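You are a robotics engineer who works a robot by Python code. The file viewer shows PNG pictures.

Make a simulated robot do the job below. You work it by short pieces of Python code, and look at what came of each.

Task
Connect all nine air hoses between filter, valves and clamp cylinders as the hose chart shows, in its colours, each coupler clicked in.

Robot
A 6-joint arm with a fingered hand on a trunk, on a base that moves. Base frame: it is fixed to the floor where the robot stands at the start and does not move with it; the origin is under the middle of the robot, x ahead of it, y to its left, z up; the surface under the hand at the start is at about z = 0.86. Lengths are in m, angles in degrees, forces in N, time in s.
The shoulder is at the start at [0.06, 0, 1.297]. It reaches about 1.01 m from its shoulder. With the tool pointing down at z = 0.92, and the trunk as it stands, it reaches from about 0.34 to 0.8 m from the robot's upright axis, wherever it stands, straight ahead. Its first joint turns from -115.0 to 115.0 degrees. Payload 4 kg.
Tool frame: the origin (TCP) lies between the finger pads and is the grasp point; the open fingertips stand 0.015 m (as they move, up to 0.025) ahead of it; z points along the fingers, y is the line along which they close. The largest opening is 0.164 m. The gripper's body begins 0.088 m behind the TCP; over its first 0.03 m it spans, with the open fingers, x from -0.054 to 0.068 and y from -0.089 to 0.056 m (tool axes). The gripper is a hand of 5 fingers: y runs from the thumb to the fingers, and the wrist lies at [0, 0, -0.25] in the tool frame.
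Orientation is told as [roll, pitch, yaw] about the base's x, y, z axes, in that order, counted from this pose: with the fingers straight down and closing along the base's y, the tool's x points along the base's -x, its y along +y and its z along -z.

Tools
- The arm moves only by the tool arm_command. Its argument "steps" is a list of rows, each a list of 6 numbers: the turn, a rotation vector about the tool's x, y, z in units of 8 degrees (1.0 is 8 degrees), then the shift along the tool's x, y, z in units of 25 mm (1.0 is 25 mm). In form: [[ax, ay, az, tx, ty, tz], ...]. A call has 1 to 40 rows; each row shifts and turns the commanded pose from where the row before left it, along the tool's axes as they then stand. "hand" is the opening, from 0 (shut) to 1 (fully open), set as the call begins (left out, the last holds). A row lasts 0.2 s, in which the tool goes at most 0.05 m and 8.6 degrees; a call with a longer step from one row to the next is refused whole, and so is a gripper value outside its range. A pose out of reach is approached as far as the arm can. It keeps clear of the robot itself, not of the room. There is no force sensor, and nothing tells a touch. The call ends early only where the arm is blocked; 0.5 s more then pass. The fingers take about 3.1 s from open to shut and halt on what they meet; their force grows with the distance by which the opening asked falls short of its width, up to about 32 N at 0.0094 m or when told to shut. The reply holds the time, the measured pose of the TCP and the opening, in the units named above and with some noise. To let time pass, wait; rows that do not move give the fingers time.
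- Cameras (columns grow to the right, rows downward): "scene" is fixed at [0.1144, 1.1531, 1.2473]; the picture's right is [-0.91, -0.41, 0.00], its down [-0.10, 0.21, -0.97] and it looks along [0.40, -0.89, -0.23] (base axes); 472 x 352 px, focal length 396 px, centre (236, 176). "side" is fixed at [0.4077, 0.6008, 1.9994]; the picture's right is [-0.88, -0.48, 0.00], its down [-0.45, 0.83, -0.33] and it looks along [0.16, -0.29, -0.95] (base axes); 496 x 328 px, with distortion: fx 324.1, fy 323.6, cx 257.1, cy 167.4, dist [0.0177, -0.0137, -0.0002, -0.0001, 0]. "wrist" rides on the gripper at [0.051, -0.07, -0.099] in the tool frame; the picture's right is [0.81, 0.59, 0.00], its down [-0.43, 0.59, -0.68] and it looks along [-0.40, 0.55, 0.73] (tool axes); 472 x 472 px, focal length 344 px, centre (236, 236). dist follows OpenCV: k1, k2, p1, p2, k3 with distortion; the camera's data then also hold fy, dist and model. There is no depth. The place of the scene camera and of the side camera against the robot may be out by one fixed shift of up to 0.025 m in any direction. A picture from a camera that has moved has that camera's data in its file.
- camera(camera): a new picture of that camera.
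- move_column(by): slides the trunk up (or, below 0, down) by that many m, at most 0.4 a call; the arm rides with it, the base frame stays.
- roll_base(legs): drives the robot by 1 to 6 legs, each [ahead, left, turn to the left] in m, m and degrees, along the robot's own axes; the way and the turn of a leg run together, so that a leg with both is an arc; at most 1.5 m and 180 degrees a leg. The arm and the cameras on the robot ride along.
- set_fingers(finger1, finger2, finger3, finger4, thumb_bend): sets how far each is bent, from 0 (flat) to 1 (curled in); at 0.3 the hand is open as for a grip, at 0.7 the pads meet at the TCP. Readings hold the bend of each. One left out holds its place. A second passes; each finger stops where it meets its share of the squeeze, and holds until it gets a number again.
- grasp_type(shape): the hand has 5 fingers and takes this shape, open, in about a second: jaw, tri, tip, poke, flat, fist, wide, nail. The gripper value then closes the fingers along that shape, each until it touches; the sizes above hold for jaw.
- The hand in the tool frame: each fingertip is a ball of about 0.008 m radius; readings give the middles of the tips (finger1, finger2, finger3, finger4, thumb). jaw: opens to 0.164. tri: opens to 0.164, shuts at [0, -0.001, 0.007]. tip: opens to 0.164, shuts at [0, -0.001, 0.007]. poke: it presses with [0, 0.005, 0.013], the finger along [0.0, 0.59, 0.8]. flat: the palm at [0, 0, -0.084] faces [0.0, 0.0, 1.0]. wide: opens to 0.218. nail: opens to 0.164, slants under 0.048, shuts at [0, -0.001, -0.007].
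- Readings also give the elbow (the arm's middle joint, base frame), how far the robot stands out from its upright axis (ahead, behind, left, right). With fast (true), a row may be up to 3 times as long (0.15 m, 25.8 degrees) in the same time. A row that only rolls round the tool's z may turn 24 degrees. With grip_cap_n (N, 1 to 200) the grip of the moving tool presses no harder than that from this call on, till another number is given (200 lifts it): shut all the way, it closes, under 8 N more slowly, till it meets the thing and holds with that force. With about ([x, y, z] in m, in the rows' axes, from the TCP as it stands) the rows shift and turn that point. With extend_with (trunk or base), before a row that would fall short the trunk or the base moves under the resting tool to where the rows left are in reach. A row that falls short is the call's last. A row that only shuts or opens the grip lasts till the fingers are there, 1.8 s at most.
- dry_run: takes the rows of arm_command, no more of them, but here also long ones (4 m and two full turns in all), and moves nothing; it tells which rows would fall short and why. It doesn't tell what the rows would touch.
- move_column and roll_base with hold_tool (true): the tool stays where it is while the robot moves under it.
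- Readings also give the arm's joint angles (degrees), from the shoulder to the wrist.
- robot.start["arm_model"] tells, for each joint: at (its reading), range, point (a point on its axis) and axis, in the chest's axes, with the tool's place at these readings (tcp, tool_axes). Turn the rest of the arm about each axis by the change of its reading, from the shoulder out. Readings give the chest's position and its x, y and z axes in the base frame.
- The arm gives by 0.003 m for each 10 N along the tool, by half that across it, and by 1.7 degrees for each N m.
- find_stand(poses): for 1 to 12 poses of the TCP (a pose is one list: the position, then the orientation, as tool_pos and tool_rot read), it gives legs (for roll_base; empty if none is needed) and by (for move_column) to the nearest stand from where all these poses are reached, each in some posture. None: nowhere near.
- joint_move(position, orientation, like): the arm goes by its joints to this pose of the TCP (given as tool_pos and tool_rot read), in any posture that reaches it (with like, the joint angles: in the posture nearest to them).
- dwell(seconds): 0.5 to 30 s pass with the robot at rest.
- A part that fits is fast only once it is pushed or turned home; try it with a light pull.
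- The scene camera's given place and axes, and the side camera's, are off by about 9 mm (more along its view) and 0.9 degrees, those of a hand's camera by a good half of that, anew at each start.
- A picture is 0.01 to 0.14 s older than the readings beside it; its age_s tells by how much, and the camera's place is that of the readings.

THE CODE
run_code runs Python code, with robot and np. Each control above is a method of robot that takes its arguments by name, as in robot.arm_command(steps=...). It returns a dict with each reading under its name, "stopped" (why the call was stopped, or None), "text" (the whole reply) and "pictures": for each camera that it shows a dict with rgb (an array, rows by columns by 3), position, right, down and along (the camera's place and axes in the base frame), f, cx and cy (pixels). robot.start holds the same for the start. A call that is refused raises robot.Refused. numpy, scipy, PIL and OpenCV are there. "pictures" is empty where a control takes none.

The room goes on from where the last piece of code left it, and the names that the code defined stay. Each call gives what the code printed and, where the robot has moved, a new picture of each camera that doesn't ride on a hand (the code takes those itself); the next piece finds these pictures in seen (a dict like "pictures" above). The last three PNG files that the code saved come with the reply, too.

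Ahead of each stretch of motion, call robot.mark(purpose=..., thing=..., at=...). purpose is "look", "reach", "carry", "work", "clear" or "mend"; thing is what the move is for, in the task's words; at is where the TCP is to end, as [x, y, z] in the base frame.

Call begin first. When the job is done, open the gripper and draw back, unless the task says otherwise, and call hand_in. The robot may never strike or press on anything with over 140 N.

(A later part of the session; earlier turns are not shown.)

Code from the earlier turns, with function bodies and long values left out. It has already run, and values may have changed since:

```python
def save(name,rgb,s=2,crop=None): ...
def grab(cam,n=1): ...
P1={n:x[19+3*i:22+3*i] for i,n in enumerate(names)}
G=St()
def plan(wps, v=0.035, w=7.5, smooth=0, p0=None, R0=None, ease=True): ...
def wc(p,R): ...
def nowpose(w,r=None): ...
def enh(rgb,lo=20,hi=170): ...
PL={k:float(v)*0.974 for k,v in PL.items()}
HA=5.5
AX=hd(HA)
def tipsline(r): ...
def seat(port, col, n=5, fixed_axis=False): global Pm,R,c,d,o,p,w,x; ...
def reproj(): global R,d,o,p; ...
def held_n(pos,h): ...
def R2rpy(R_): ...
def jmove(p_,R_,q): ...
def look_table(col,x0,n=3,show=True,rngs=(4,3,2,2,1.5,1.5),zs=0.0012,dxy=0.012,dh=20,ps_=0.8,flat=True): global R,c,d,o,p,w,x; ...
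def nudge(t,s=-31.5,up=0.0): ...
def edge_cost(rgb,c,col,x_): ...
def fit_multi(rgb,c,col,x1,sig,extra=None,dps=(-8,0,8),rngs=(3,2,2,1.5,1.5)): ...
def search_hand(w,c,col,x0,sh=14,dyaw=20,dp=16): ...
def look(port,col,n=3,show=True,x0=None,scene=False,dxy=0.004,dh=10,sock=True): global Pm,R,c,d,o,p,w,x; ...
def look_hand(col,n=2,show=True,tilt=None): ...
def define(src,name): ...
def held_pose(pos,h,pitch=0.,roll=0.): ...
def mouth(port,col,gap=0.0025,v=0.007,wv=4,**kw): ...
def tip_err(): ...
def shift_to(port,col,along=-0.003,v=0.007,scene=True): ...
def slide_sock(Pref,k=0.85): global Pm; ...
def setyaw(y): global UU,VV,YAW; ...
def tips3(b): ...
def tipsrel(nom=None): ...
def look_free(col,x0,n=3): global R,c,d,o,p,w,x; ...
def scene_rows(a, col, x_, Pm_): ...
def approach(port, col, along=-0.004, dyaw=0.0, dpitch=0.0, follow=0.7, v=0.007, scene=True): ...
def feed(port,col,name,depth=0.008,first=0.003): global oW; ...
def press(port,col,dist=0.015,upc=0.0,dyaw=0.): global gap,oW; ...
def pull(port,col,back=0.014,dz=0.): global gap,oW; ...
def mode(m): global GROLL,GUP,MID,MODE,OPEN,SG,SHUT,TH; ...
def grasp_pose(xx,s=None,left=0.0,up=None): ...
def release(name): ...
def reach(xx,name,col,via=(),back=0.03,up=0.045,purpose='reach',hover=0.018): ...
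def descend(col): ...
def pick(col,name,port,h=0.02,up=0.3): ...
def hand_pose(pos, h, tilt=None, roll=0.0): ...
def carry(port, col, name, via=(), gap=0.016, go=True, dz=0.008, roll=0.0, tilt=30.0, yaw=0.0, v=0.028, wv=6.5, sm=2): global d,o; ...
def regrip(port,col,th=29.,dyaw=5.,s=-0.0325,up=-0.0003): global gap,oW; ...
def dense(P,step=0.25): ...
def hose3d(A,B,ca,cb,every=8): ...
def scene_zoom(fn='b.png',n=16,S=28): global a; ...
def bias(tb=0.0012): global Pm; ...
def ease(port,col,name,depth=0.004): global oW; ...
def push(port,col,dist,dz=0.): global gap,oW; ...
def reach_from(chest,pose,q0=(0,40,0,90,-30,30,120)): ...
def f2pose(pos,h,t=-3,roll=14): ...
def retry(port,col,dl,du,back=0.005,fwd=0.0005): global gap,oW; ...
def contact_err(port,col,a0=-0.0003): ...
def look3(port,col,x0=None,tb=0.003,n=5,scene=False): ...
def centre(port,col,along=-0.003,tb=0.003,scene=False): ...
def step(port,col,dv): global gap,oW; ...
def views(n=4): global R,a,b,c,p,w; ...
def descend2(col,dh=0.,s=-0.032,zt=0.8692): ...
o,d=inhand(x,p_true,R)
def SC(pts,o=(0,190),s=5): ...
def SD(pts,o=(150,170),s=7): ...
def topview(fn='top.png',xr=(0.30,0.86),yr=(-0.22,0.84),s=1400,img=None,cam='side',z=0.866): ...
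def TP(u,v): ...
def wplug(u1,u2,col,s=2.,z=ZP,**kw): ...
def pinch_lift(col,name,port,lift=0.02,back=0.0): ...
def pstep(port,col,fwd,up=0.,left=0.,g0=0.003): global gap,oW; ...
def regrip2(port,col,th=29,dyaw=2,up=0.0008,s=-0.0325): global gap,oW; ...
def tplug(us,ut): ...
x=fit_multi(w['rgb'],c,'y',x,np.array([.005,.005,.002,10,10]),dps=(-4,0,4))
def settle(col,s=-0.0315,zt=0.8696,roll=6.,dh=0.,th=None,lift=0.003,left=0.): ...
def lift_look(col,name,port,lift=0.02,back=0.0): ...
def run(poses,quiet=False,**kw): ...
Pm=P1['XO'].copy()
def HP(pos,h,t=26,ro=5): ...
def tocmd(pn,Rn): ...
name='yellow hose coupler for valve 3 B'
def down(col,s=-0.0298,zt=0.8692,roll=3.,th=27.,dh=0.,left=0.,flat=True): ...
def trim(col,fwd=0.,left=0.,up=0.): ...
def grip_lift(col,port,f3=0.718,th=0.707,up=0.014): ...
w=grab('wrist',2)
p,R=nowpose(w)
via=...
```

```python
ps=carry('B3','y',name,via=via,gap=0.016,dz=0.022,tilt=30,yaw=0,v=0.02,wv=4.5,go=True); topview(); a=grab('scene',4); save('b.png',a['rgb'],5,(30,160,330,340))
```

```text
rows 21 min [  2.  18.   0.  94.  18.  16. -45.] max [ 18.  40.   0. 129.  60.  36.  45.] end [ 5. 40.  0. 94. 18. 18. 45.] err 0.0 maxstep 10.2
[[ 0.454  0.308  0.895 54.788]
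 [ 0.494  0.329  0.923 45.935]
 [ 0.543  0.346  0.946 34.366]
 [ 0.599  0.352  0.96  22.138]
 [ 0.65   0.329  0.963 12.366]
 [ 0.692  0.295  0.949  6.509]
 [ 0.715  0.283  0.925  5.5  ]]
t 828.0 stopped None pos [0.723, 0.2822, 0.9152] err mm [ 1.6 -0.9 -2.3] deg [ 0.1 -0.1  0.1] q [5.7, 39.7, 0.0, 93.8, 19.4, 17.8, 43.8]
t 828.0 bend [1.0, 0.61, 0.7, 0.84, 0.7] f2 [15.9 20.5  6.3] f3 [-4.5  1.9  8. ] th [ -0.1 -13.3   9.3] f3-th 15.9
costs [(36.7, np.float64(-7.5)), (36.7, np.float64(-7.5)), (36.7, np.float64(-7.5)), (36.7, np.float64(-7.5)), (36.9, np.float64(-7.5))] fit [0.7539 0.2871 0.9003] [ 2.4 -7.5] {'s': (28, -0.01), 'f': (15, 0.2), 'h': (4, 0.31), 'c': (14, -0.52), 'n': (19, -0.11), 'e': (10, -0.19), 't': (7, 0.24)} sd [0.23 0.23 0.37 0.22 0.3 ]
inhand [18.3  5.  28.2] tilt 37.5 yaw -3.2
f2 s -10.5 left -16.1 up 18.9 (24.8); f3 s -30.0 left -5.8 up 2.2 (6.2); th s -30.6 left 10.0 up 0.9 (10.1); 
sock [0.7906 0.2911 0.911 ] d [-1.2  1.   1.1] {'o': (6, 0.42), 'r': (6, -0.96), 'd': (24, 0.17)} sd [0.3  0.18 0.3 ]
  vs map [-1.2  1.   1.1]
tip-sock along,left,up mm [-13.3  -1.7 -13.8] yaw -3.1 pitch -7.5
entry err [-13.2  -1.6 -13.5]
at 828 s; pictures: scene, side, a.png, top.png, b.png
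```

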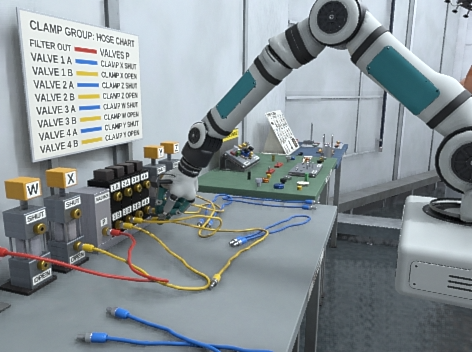

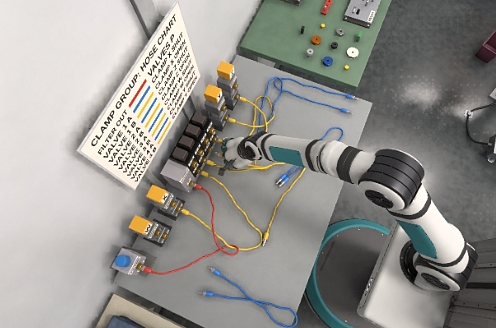

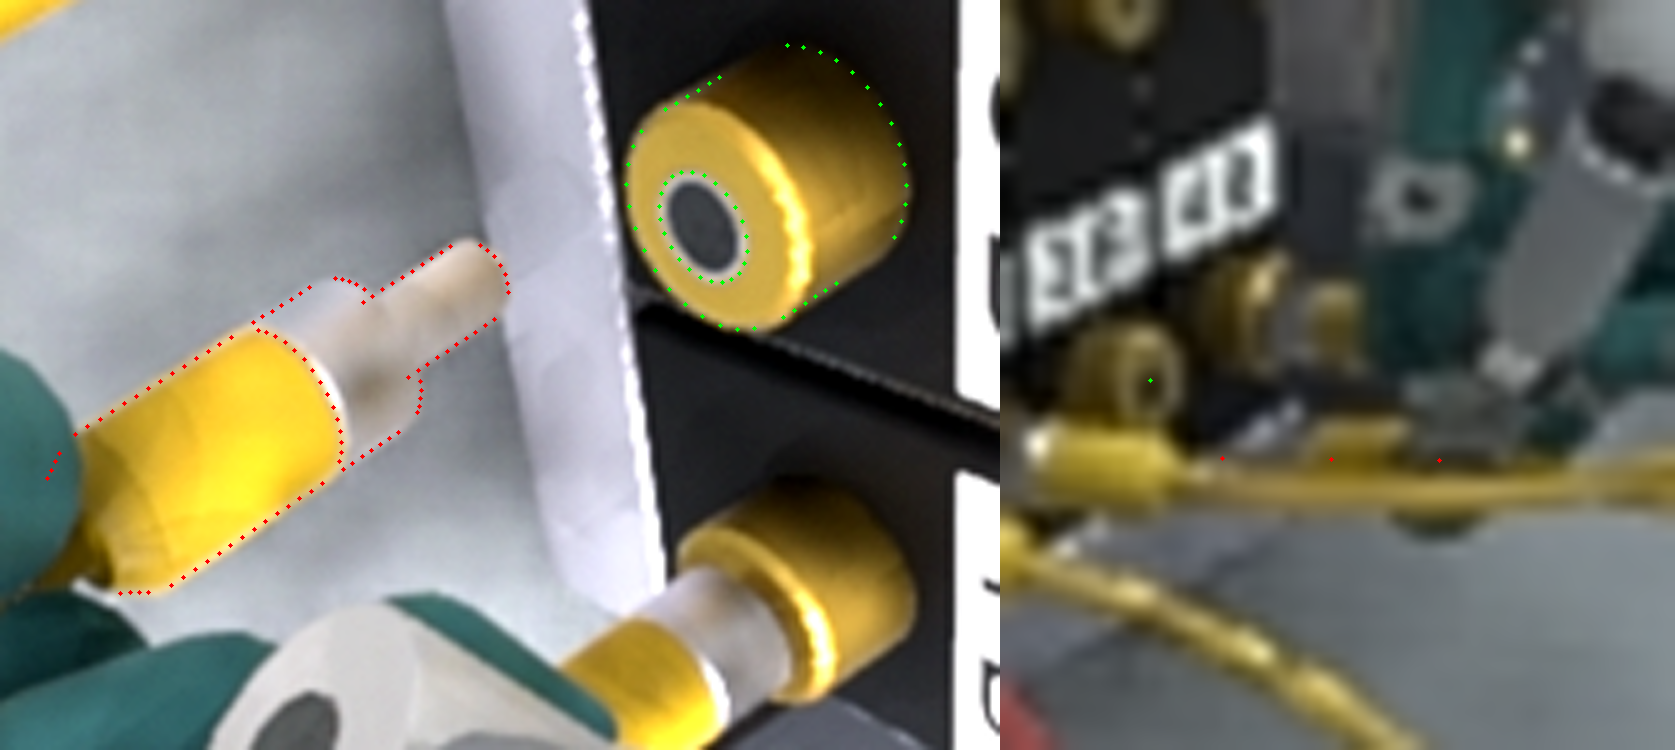

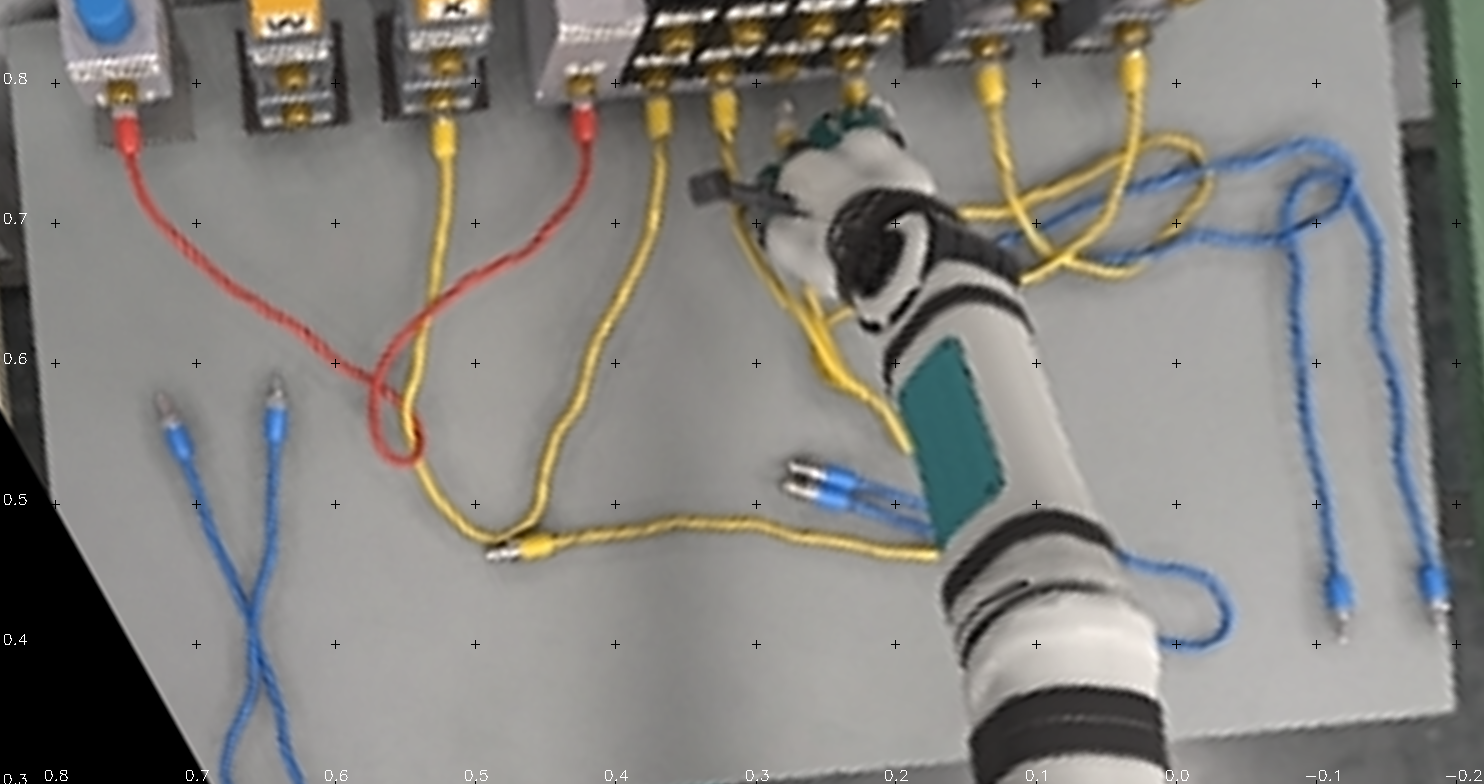

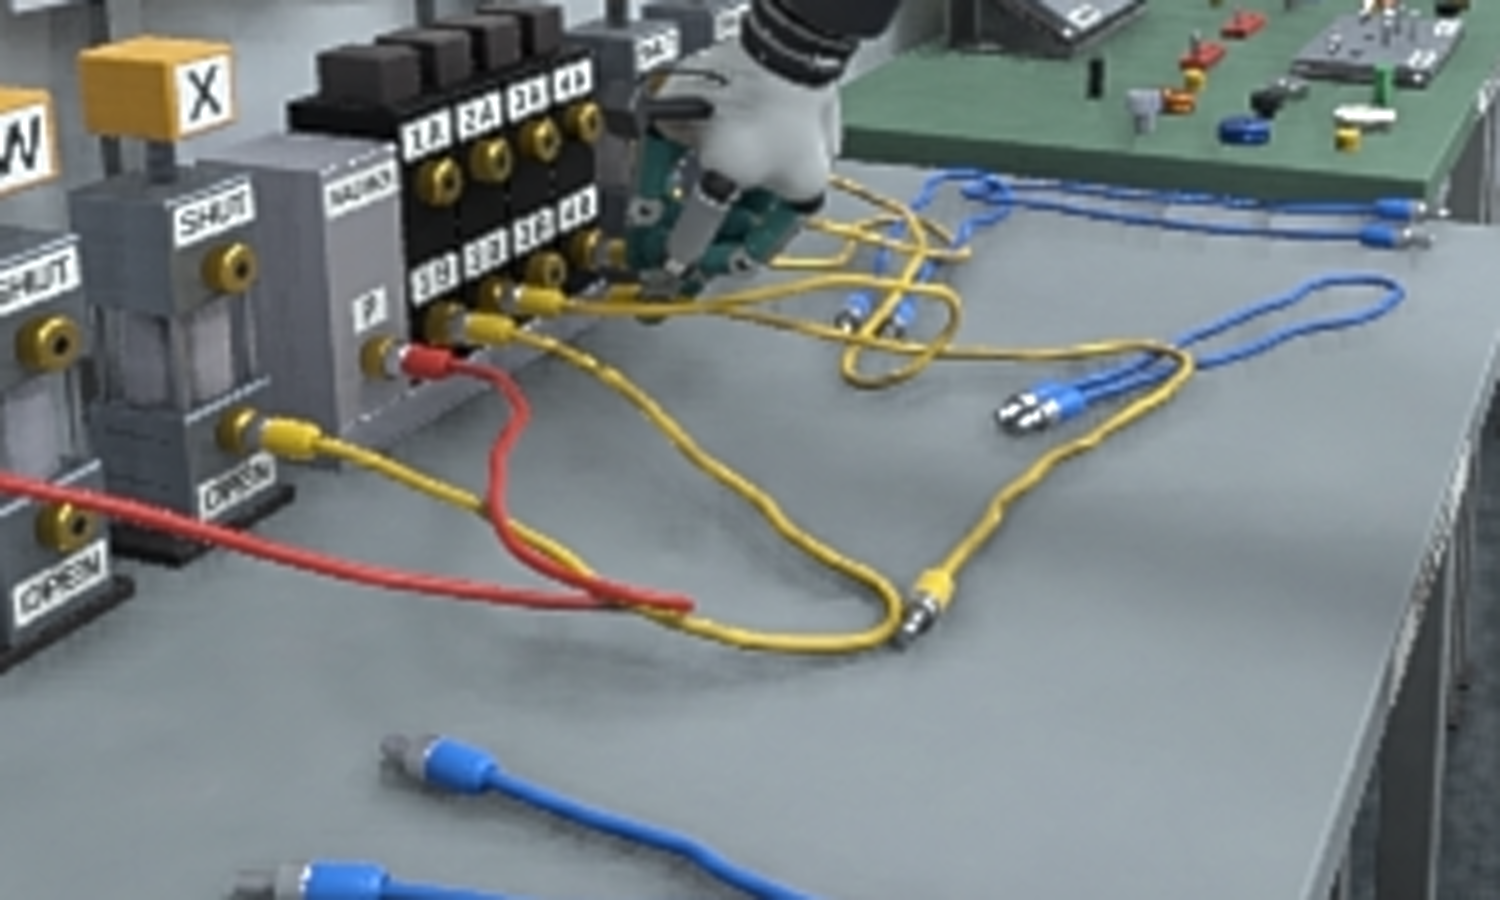

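```python
approach('B3','y',along=-0.004,dyaw=3.,dpitch=4.5,follow=0.85,v=0.007); bias(); scene_zoom()
```

```text
rows 3 min [ 6. 38.  0. 95. 23. 14. 26.] max [ 6. 39.  0. 96. 34. 16. 39.] end [ 6. 39.  0. 96. 34. 14. 26.] err 0.0 maxstep 11.2
t 829.0 stopped None pos [0.7325, 0.2822, 0.9268] err mm [ 3.  -1.  -0.7] deg [ 0.2 -0.  -0.2] q [6.4, 38.9, 0.0, 95.3, 34.1, 14.5, 26.6]
t 829.0 bend [1.0, 0.61, 0.7, 0.84, 0.7] f2 [15.9 20.5  6.3] f3 [-4.5  1.9  8. ] th [ -0.1 -13.3   9.3] f3-th 15.9
costs [(40.8, np.float64(-2.2)), (40.8, np.float64(-2.2)), (40.8, np.float64(-2.2)), (41.1, np.float64(-2.2)), (72.4, np.float64(-11.6))] fit [0.7638 0.2885 0.9134] [ 6.1 -2.2] {'s': (28, -0.03), 'f': (15, -0.0), 'h': (4, 0.36), 'c': (14, -0.32), 'n': (17, -0.09), 'e': (10, 0.21), 't': (7, 0.01)} sd [0.27 0.22 0.36 0.22 0.3 ]
inhand [18.4  5.  28.5] tilt 36.7 yaw -2.3
f2 s -10.6 left -16.0 up 19.2 (25.0); f3 s -30.2 left -5.4 up 2.8 (6.1); th s -30.5 left 10.5 up 1.5 (10.6); 
sock [0.7936 0.2887 0.9091] d [ 0.6 -0.4 -0.8] {'o': (6, 0.15), 'r': (5, 0.3), 'd': (16, 0.07)} sd [0.38 0.21 0.37]
  vs map [ 1.8 -1.4 -0.8]
tip-sock along,left,up mm [-5.8  2.8  3.3] yaw 0.6 pitch -2.2
entry err [-3.8  1.3  1.1]
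biased err [-3.1  0.7  0.3]
at 829 s; pictures: scene, side, a.png, b.png
```

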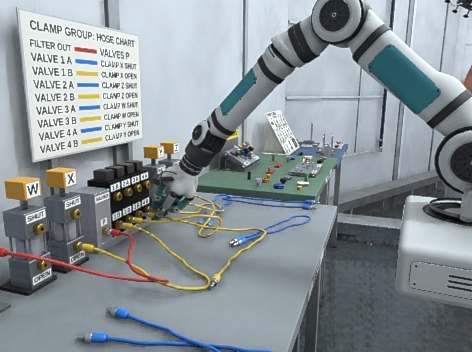

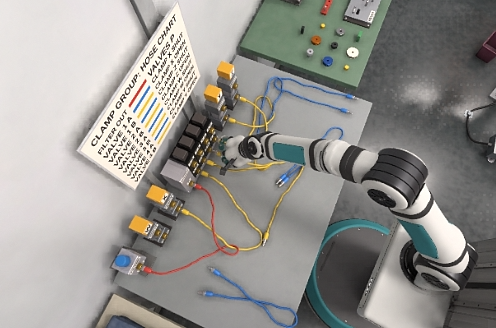

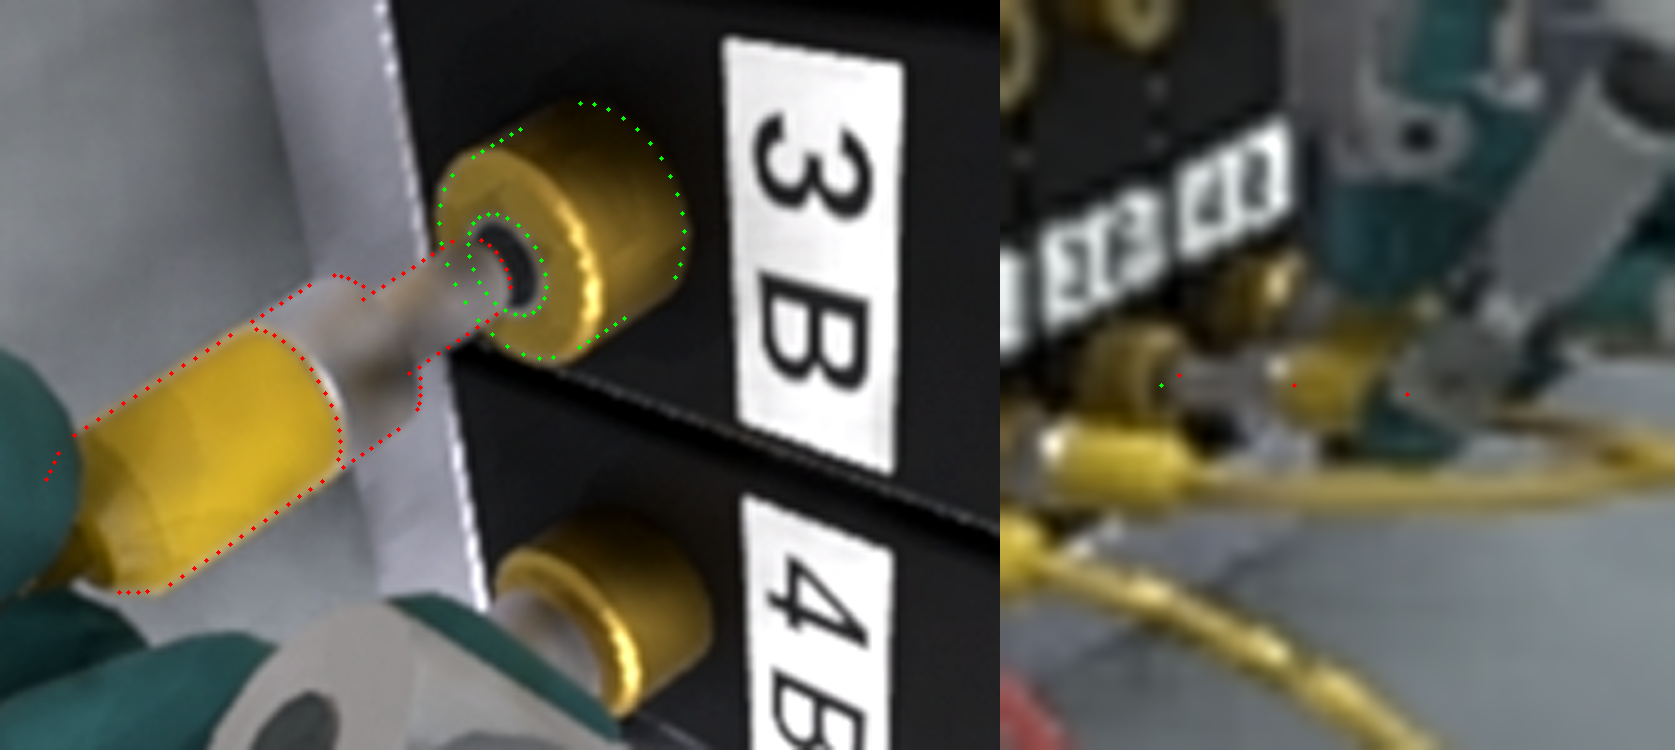

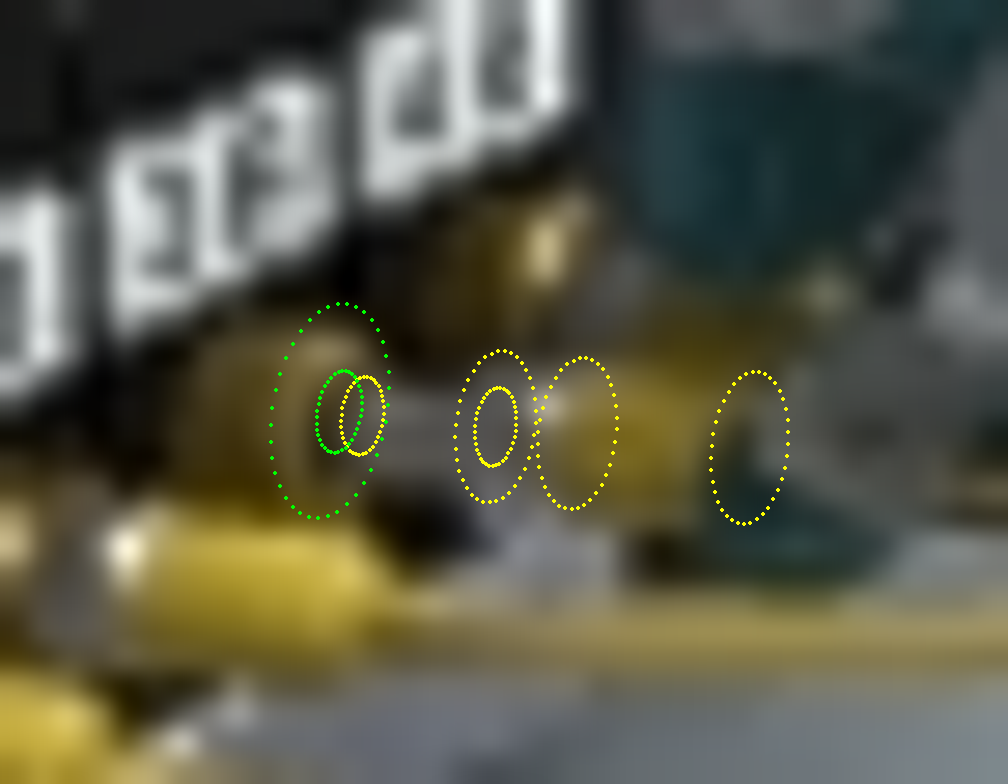

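```python
g,im=ease('B3','y',name,0.005); save('b.png',enh(w['rgb'],5,200),4,(110,90,390,290))
```

```text
t 830.0 stopped None pos [0.7401, 0.2838, 0.926] err mm [ 2.4  0.5 -1.3] deg [-0.   0.1 -0.3] q [6.3, 39.9, 0.0, 93.5, 32.3, 15.1, 28.5]
t 830.0 bend [1.0, 0.61, 0.7, 0.84, 0.7] f2 [15.9 20.5  6.3] f3 [-4.5  1.9  8. ] th [ -0.1 -13.3   9.3] f3-th 15.9
SEAT B3 collar gap 12.7 mm yaw -0.2 pitch -2.7 sock in tool [32.9 12.6 42.7] plug in tool [17.8  5.4 28.7] n 59
f2 s -10.4 left -15.5 up 19.6 (25.0); f3 s -30.0 left -5.1 up 3.0 (5.9); th s -30.4 left 10.7 up 1.7 (10.8);
at 830 s; pictures: scene, side, a.png, b.png
```

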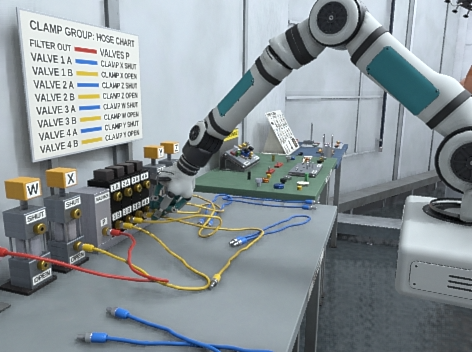

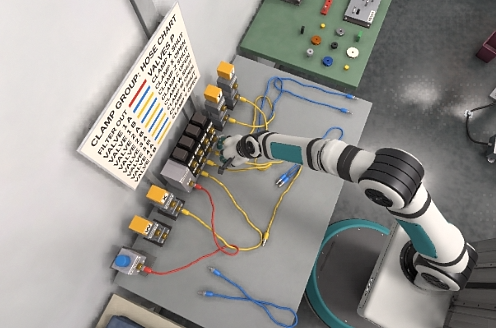

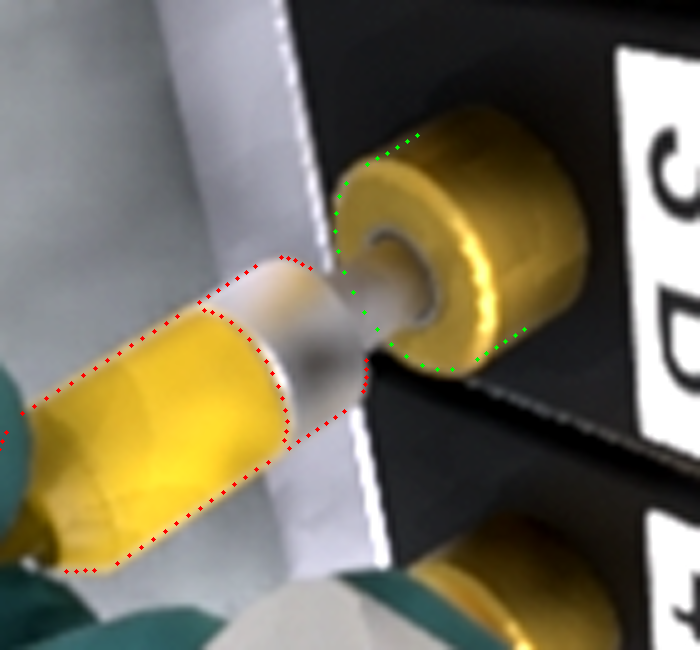

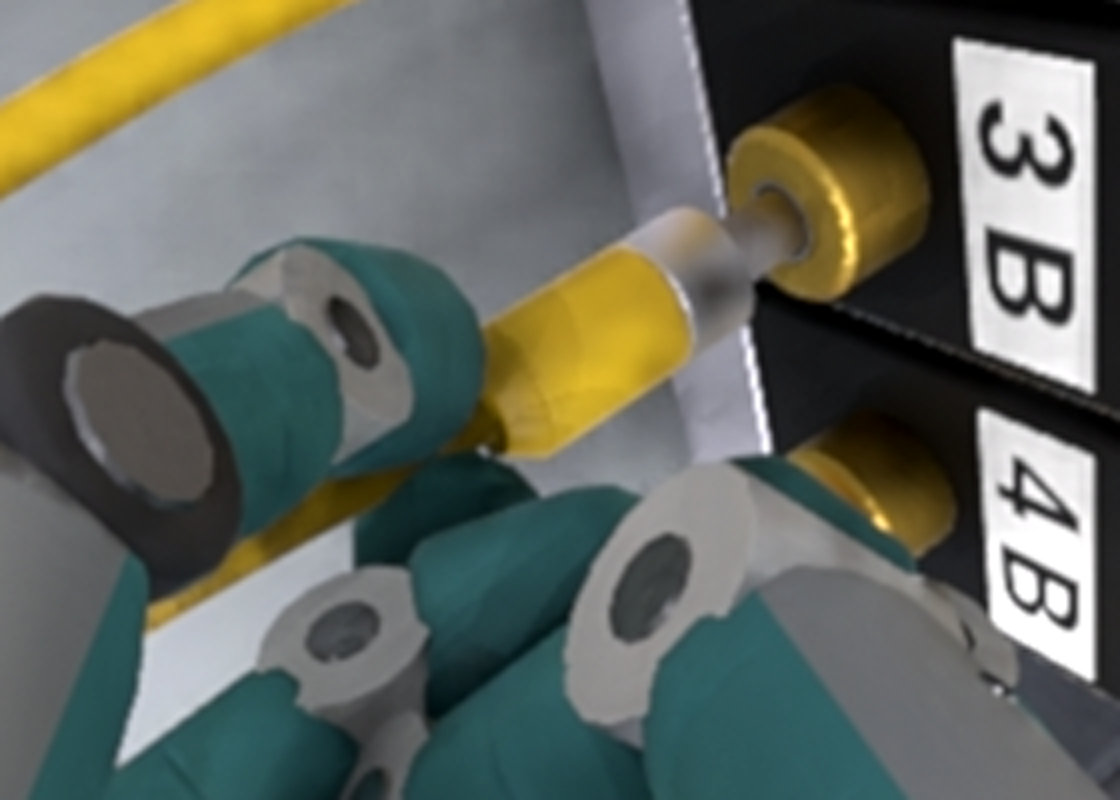

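```python
im=push('B3','y',0.0075,dz=-0.0018); save('b.png',enh(w['rgb'],5,200),4,(110,90,390,290))
```

```text
t 830.9 stopped None pos [0.7473, 0.2832, 0.9231] err mm [ 2.2 -0.8 -2.4] deg [ 0.   0.2 -0.1] q [6.2, 41.0, 0.0, 91.8, 30.6, 15.7, 30.3]
t 830.9 bend [1.0, 0.61, 0.7, 0.84, 0.7] f2 [15.9 20.5  6.3] f3 [-4.5  1.9  8. ] th [ -0.1 -13.3   9.3] f3-th 15.9
SEAT B3 collar gap 7.0 mm yaw 0.3 pitch -1.5 sock in tool [28.8 10.3 37.9] plug in tool [17.6  4.9 27.5] n 58
f2 s -9.1 left -15.7 up 19.1 (24.7); f3 s -29.0 left -5.2 up 3.0 (6.0); th s -29.4 left 10.6 up 1.7 (10.7);
at 831 s; pictures: scene, side, a.png, b.png
```

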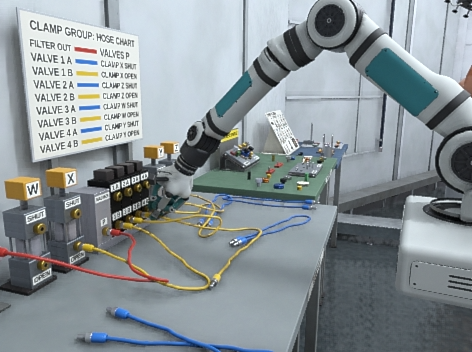

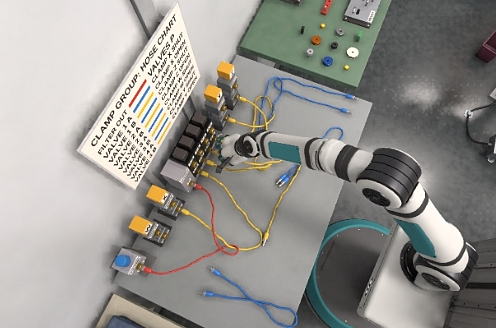

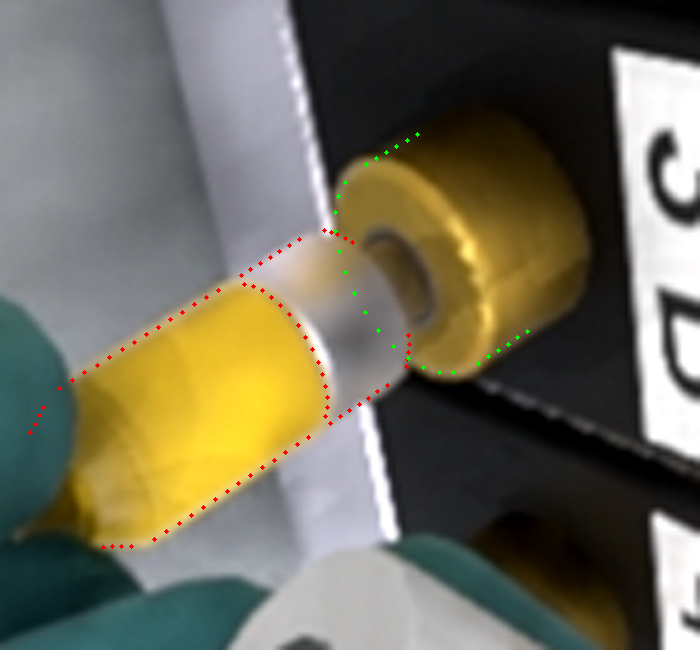

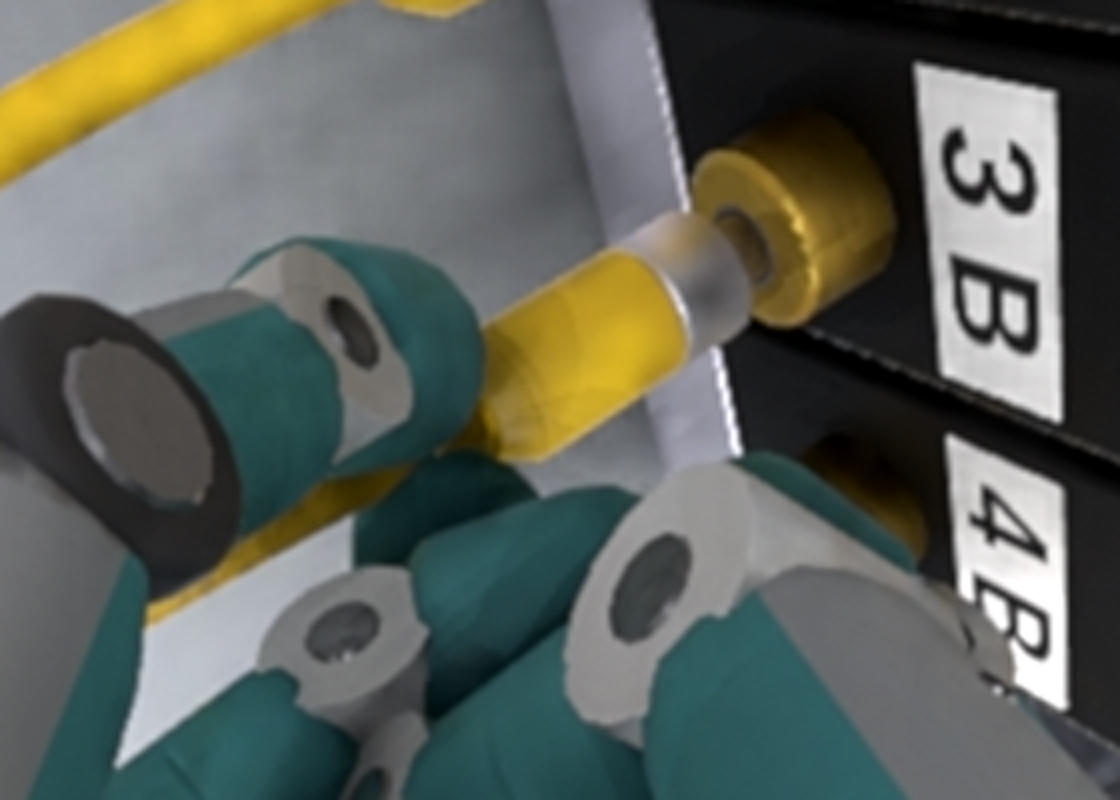

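```python
pstep('B3','y',0.009,up=-0.0012,g0=0.005)
```

```text
t 832.1 stopped None pos [0.7521, 0.2867, 0.9237] err mm [-2.   1.8 -0.6] deg [ 0.1  0.4 -0.2] q [5.9, 42.2, 0.0, 89.8, 28.6, 16.7, 32.4]
t 832.1 bend [1.0, 0.61, 0.67, 0.84, 0.7] f2 [15.9 20.5  6.3] f3 [-12.9   0.3  10. ] th [-0.3 -6.5  4.9] f3-th 15.2
SEAT B3 collar gap 6.7 mm yaw -2.1 pitch 1.1 sock in tool [22.5  6.6 32.7] plug in tool [11.4  0.3 23.3] n 50
f2 s 1.0 left -17.8 up 20.0 (26.8); f3 s -25.9 left -9.8 up -1.5 (9.9); th s -21.4 left 1.0 up 8.2 (8.3); 
lag 1.8
at 832 s; pictures: scene, side, a.png, b.png
```

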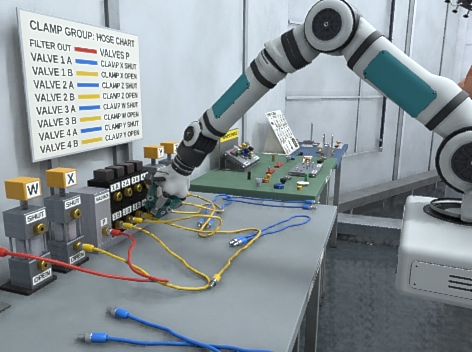

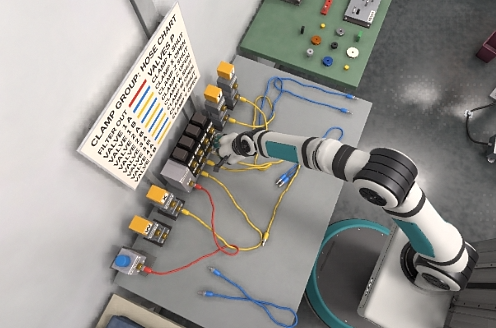

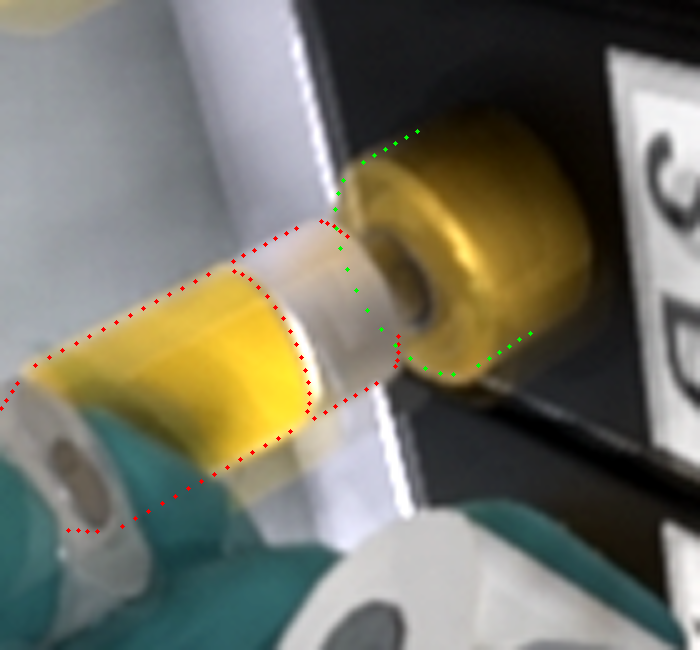

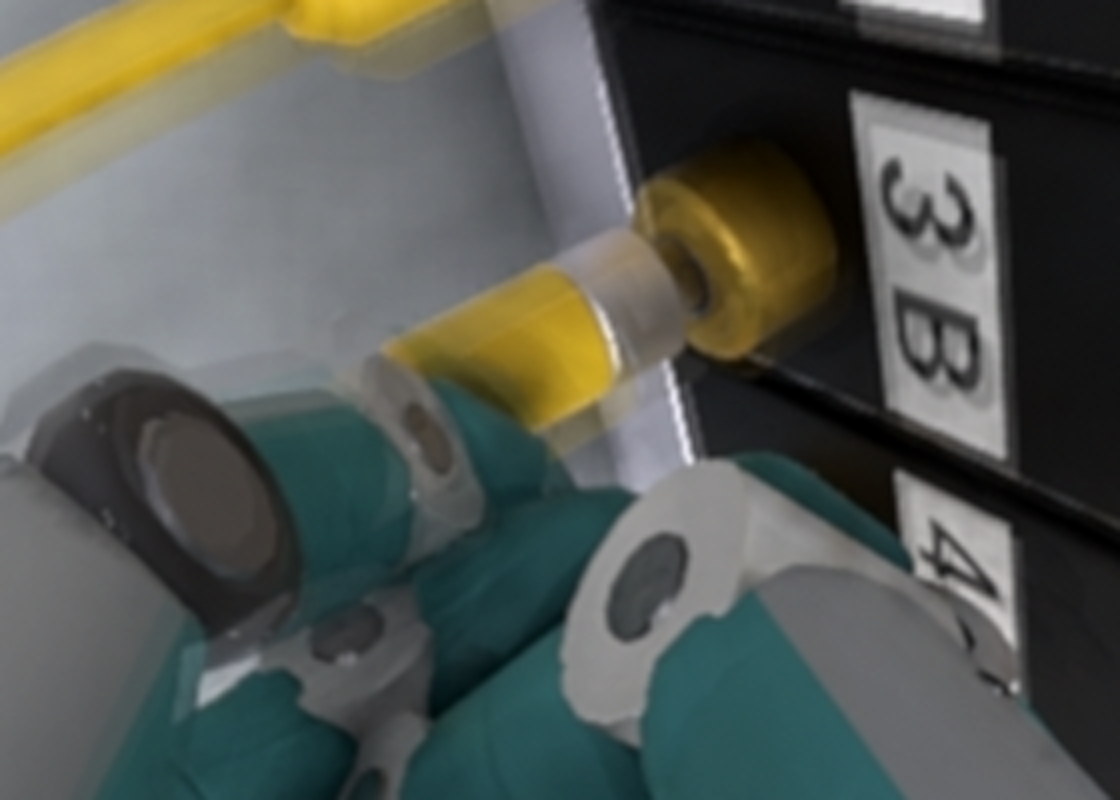

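```python
oW=(Pm-AX*(PL['s_col']+0.0065),AX)
r=robot.set_fingers(finger3=0.664,thumb_bend=0.664); G.last=r; tipsline(r)
r=run(plan([(G.p-AX*0.008+[0,0,0.001],G.R)],v=0.005)); tipsline(r)
reproj(); gap,im=seat('B3','y'); regrip2('B3','y',th=30,up=0.0012)
```

```text
t 833.8 bend [1.0, 0.61, 0.58, 0.84, 0.65] f2 [15.9 20.5  6.3] f3 [-13.6  17.7  14.7] th [ -0.2 -13.3   4.4] f3-th 35.3
t 834.7 stopped None pos [0.7488, 0.2845, 0.9232] err mm [ 2.7  0.4 -2.1] deg [ 0.   0.  -0.2] q [6.1, 41.3, 0.0, 91.4, 30.8, 15.6, 30.2]
t 834.7 bend [1.0, 0.61, 0.55, 0.84, 0.66] f2 [15.9 20.5  6.3] f3 [-17.4  22.5  15.7] th [ -0.3 -15.8   7.2] f3-th 42.8
SEAT B3 collar gap 6.5 mm yaw -0.6 pitch 1.0 sock in tool [26.7 10.2 36.8] plug in tool [15.5  4.5 27.6] n 57
f2 s -6.4 left -15.5 up 20.7 (25.9); f3 s -26.3 left -28.9 up -4.2 (29.3); th s -29.8 left 12.6 up 5.3 (13.7); 
move [-4.4  1.9 -5.1]
t 835.6 stopped None pos [0.7442, 0.2846, 0.9185] err mm [ 2.7 -1.  -1.7] deg [ 0.  -0.2  0.1] q [5.6, 42.1, 0.0, 88.9, 19.1, 20.4, 42.6]
SEAT B3 collar gap 5.5 mm yaw 0.4 pitch 1.8 sock in tool [34.8 14.3 32.3] plug in tool [22.9  9.2 25.5] n 64
f2 s -11.5 left -13.3 up 15.4 (20.3); f3 s -35.1 left -37.2 up -11.5 (38.9); th s -35.4 left 15.5 up 1.9 (15.6);
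at 836 s; pictures: scene, side, a.png, b.png
```

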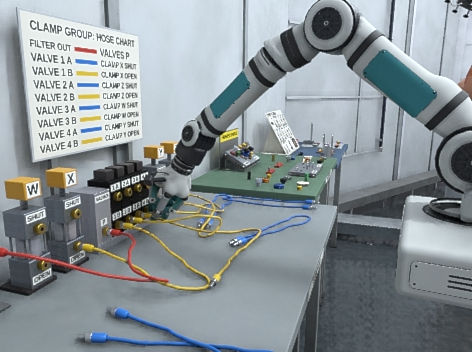

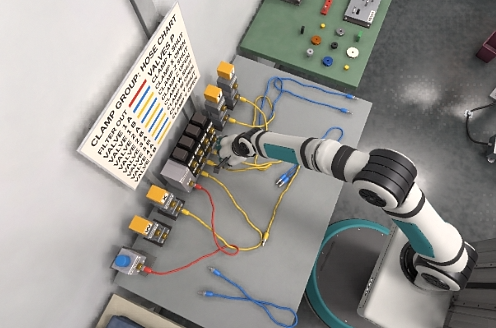

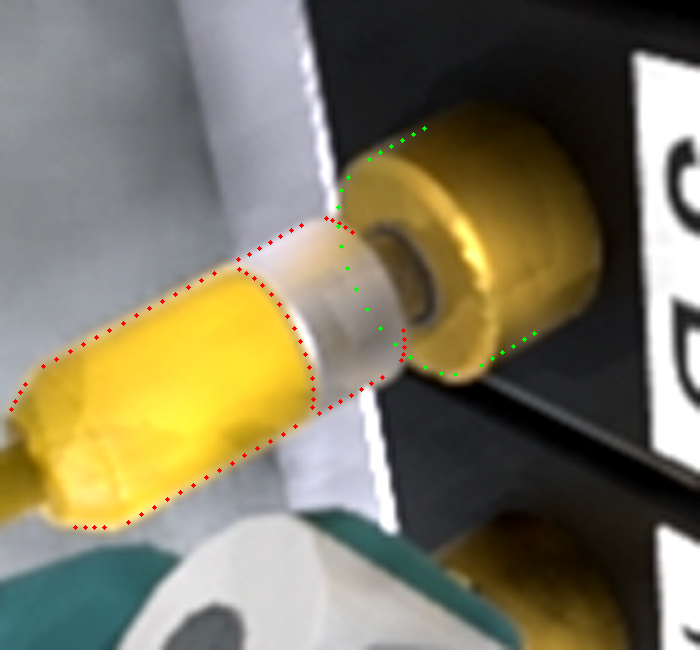

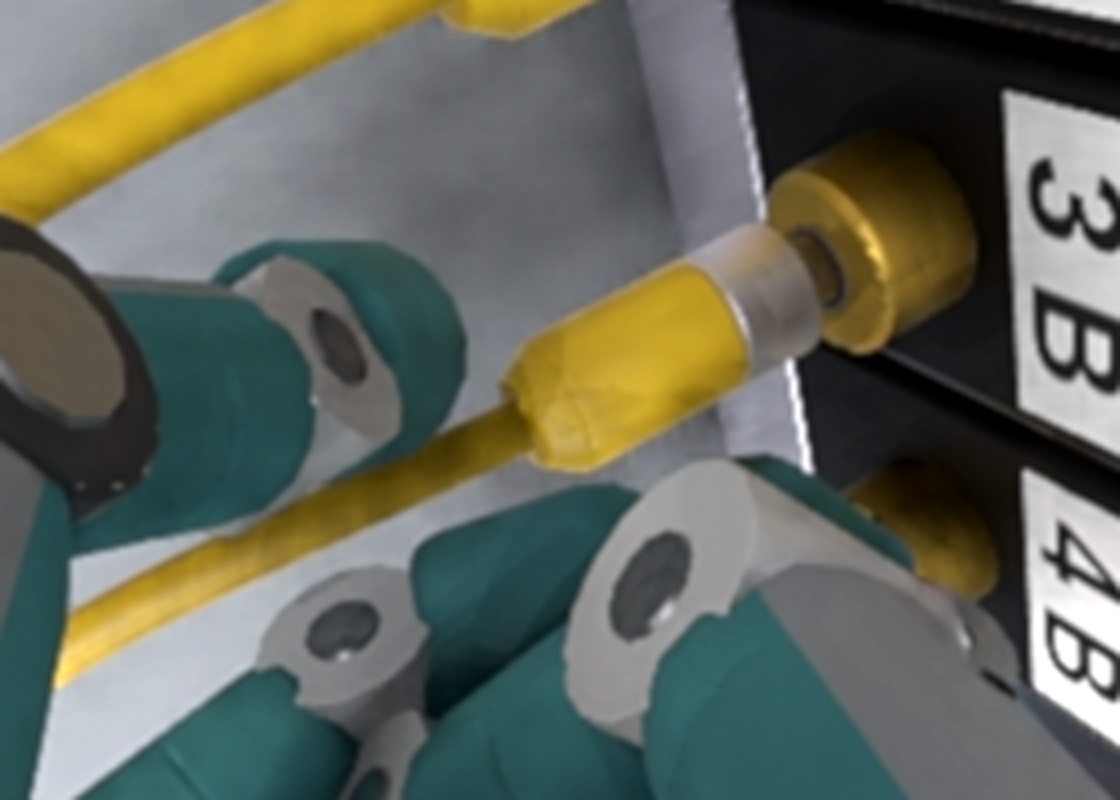

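```python
tipsline(G.last); r=robot.set_fingers(finger3=0.664); G.last=r; tipsline(r); print(r['text'][:400])
b=grab('side',8); save('b.png',b['rgb'],12,(190,110,280,180)); w=grab('wrist',2); save('a.png',enh(w['rgb'],5,200),2)
```

```text
t 835.6 bend [1.0, 0.61, 0.5, 0.84, 0.66] f2 [15.9 20.5  6.3] f3 [-23.8  31.9  18.3] th [ -0.3 -15.8   7.2] f3-th 54.3
t 836.5 bend [1.0, 0.61, 0.49, 0.84, 0.66] f2 [15.9 20.5  6.3] f3 [-25.1  33.9  17.9] th [ -0.3 -15.8   7.2] f3-th 56.6
clock: 836.5
tool_pos: [0.7444, 0.2849, 0.9183]
tool_rot: [10.3, 28.4, -151.6]
gripper_width: 0.0471
shape: fingers
bend: [1.0, 0.61, 0.49, 0.84, 0.66]
fingertips: [[-0.0193, 0.0064, -0.0473], [0.0159, 0.0205, 0.0063], [-0.0251, 0.0339, 0.0179], [0.0123, 0.0041, -0.0155], [-0.0003, -0.0158, 0.0072]]
joint angles: [5.6, 42.2, 0.0, 88.9, 19.0, 20.4, 42.6]
elbow: [0.2877, 0.2986, 1.3741]
trunk travel
at 837 s; pictures: scene, side, b.png, a.png
```

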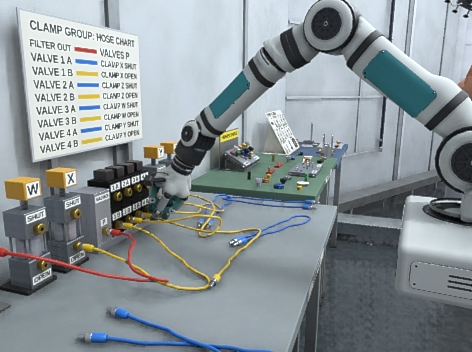

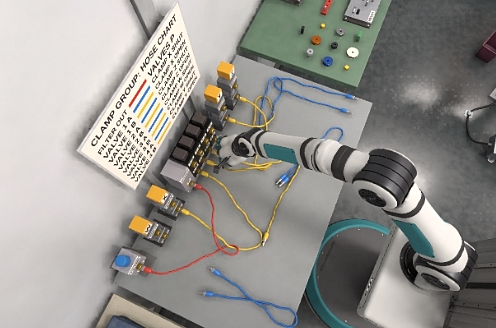

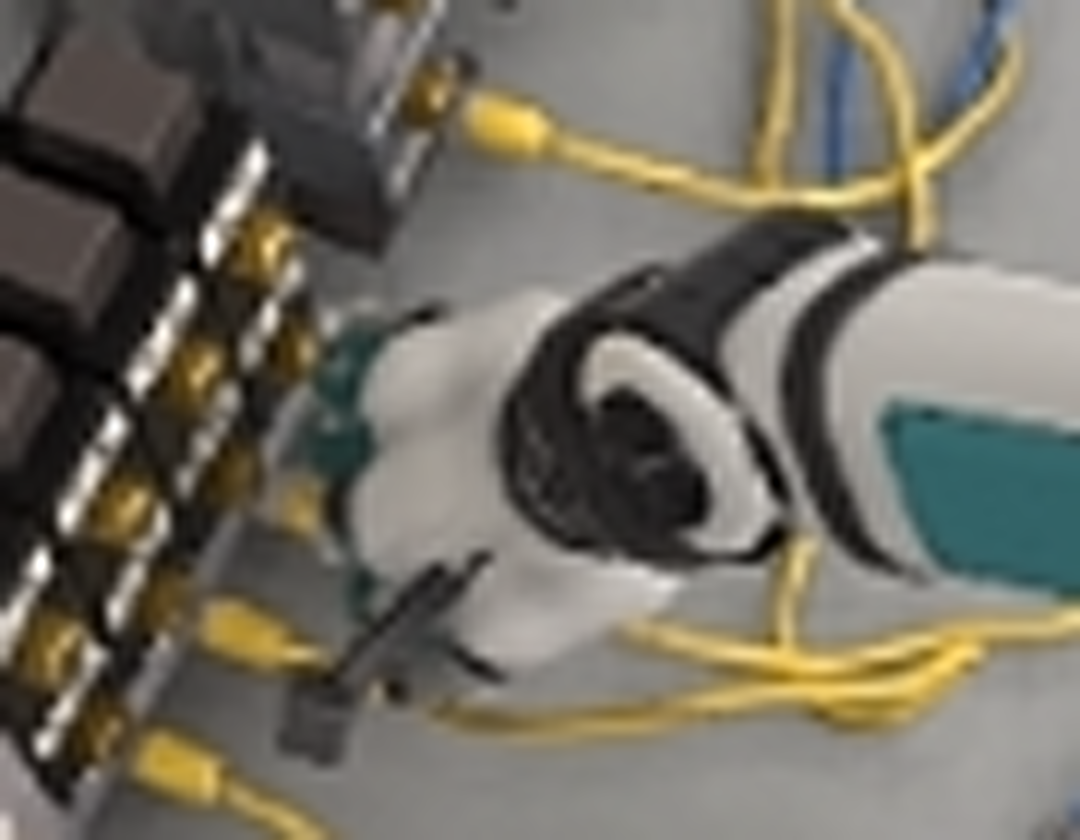

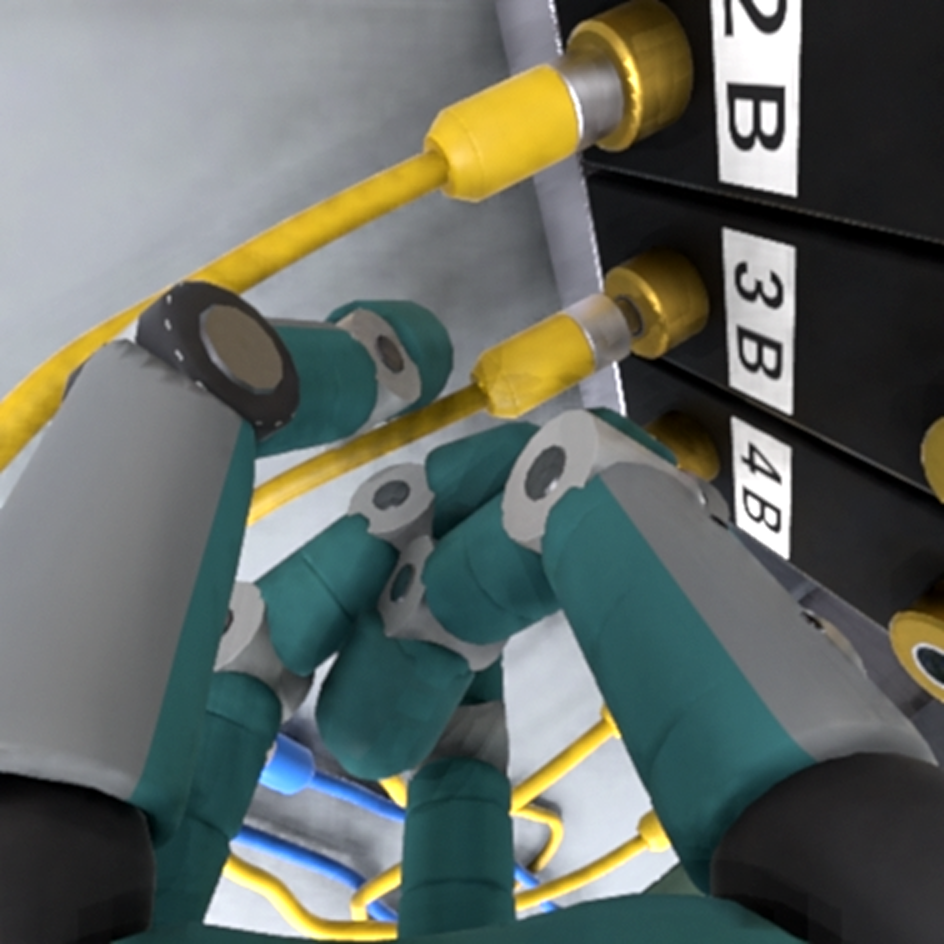

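```python
oW=(p+R@o,R@d); xs=x.copy()
Mn=x[:3]-0.0335*AX; pn,Rn=tocmd(*hand_pose(Mn+np.cross([0,0,1.],AX)*0.003+[0,0,0.014],HA+2,30,-13))
r=run(plan([(pn,Rn)],v=0.006,w=5,smooth=0.5)); tipsline(r)
r=robot.set_fingers(finger3=0.668); G.last=r; tipsline(r)
```

```text
t 837.8 stopped None pos [0.7442, 0.29, 0.9272] err mm [ 3.3  0.3 -4.8] deg [0.5 0.1 0.1] q [0.7, 40.6, 0.0, 90.8, -21.5, 18.3, 79.1]
t 837.8 bend [1.0, 0.61, 0.49, 0.84, 0.66] f2 [15.9 20.5  6.3] f3 [-27.1  31.2  17.6] th [ -0.3 -15.8   7.2] f3-th 55.1
t 838.7 bend [1.0, 0.61, 0.5, 0.84, 0.66] f2 [15.9 20.5  6.3] f3 [-27.1  31.2  17.6] th [ -0.3 -15.8   7.2] f3-th 55.1
at 839 s; pictures: scene, side
```

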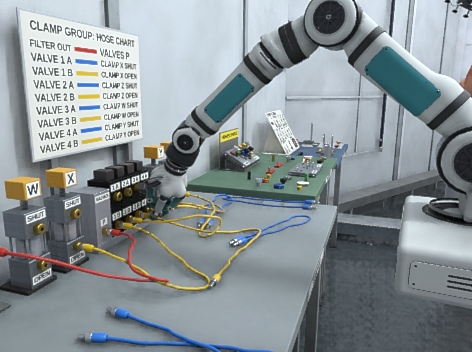

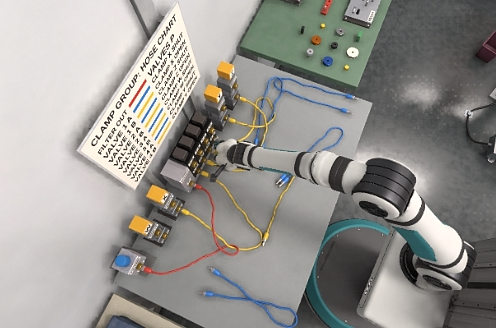

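```python
a=grab('scene',12); save('a.png',a['rgb'],14,(125,160,225,240)); b=grab('side',12); save('b.png',b['rgb'],12,(190,105,290,180)); w=grab('wrist',3); p,R=nowpose(w); c=wc(p,R); save('c.png',enh(w['rgb'],5,200),2.5)
T=np.array(G.last['fingertips'])@R.T+p; print(T.round(4)); print(P1['B4'],P1['B3'])
```

```text
[[0.7075 0.2808 0.9625]
 [0.7676 0.2804 0.9361]
 [0.7447 0.248  0.9132]
 [0.7472 0.2951 0.9473]
 [0.7417 0.303  0.916 ]]
[0.79641133 0.24528944 0.90990416] [0.79184184 0.29008627 0.9099018 ]
at 839 s; pictures: a.png, b.png, c.png
```

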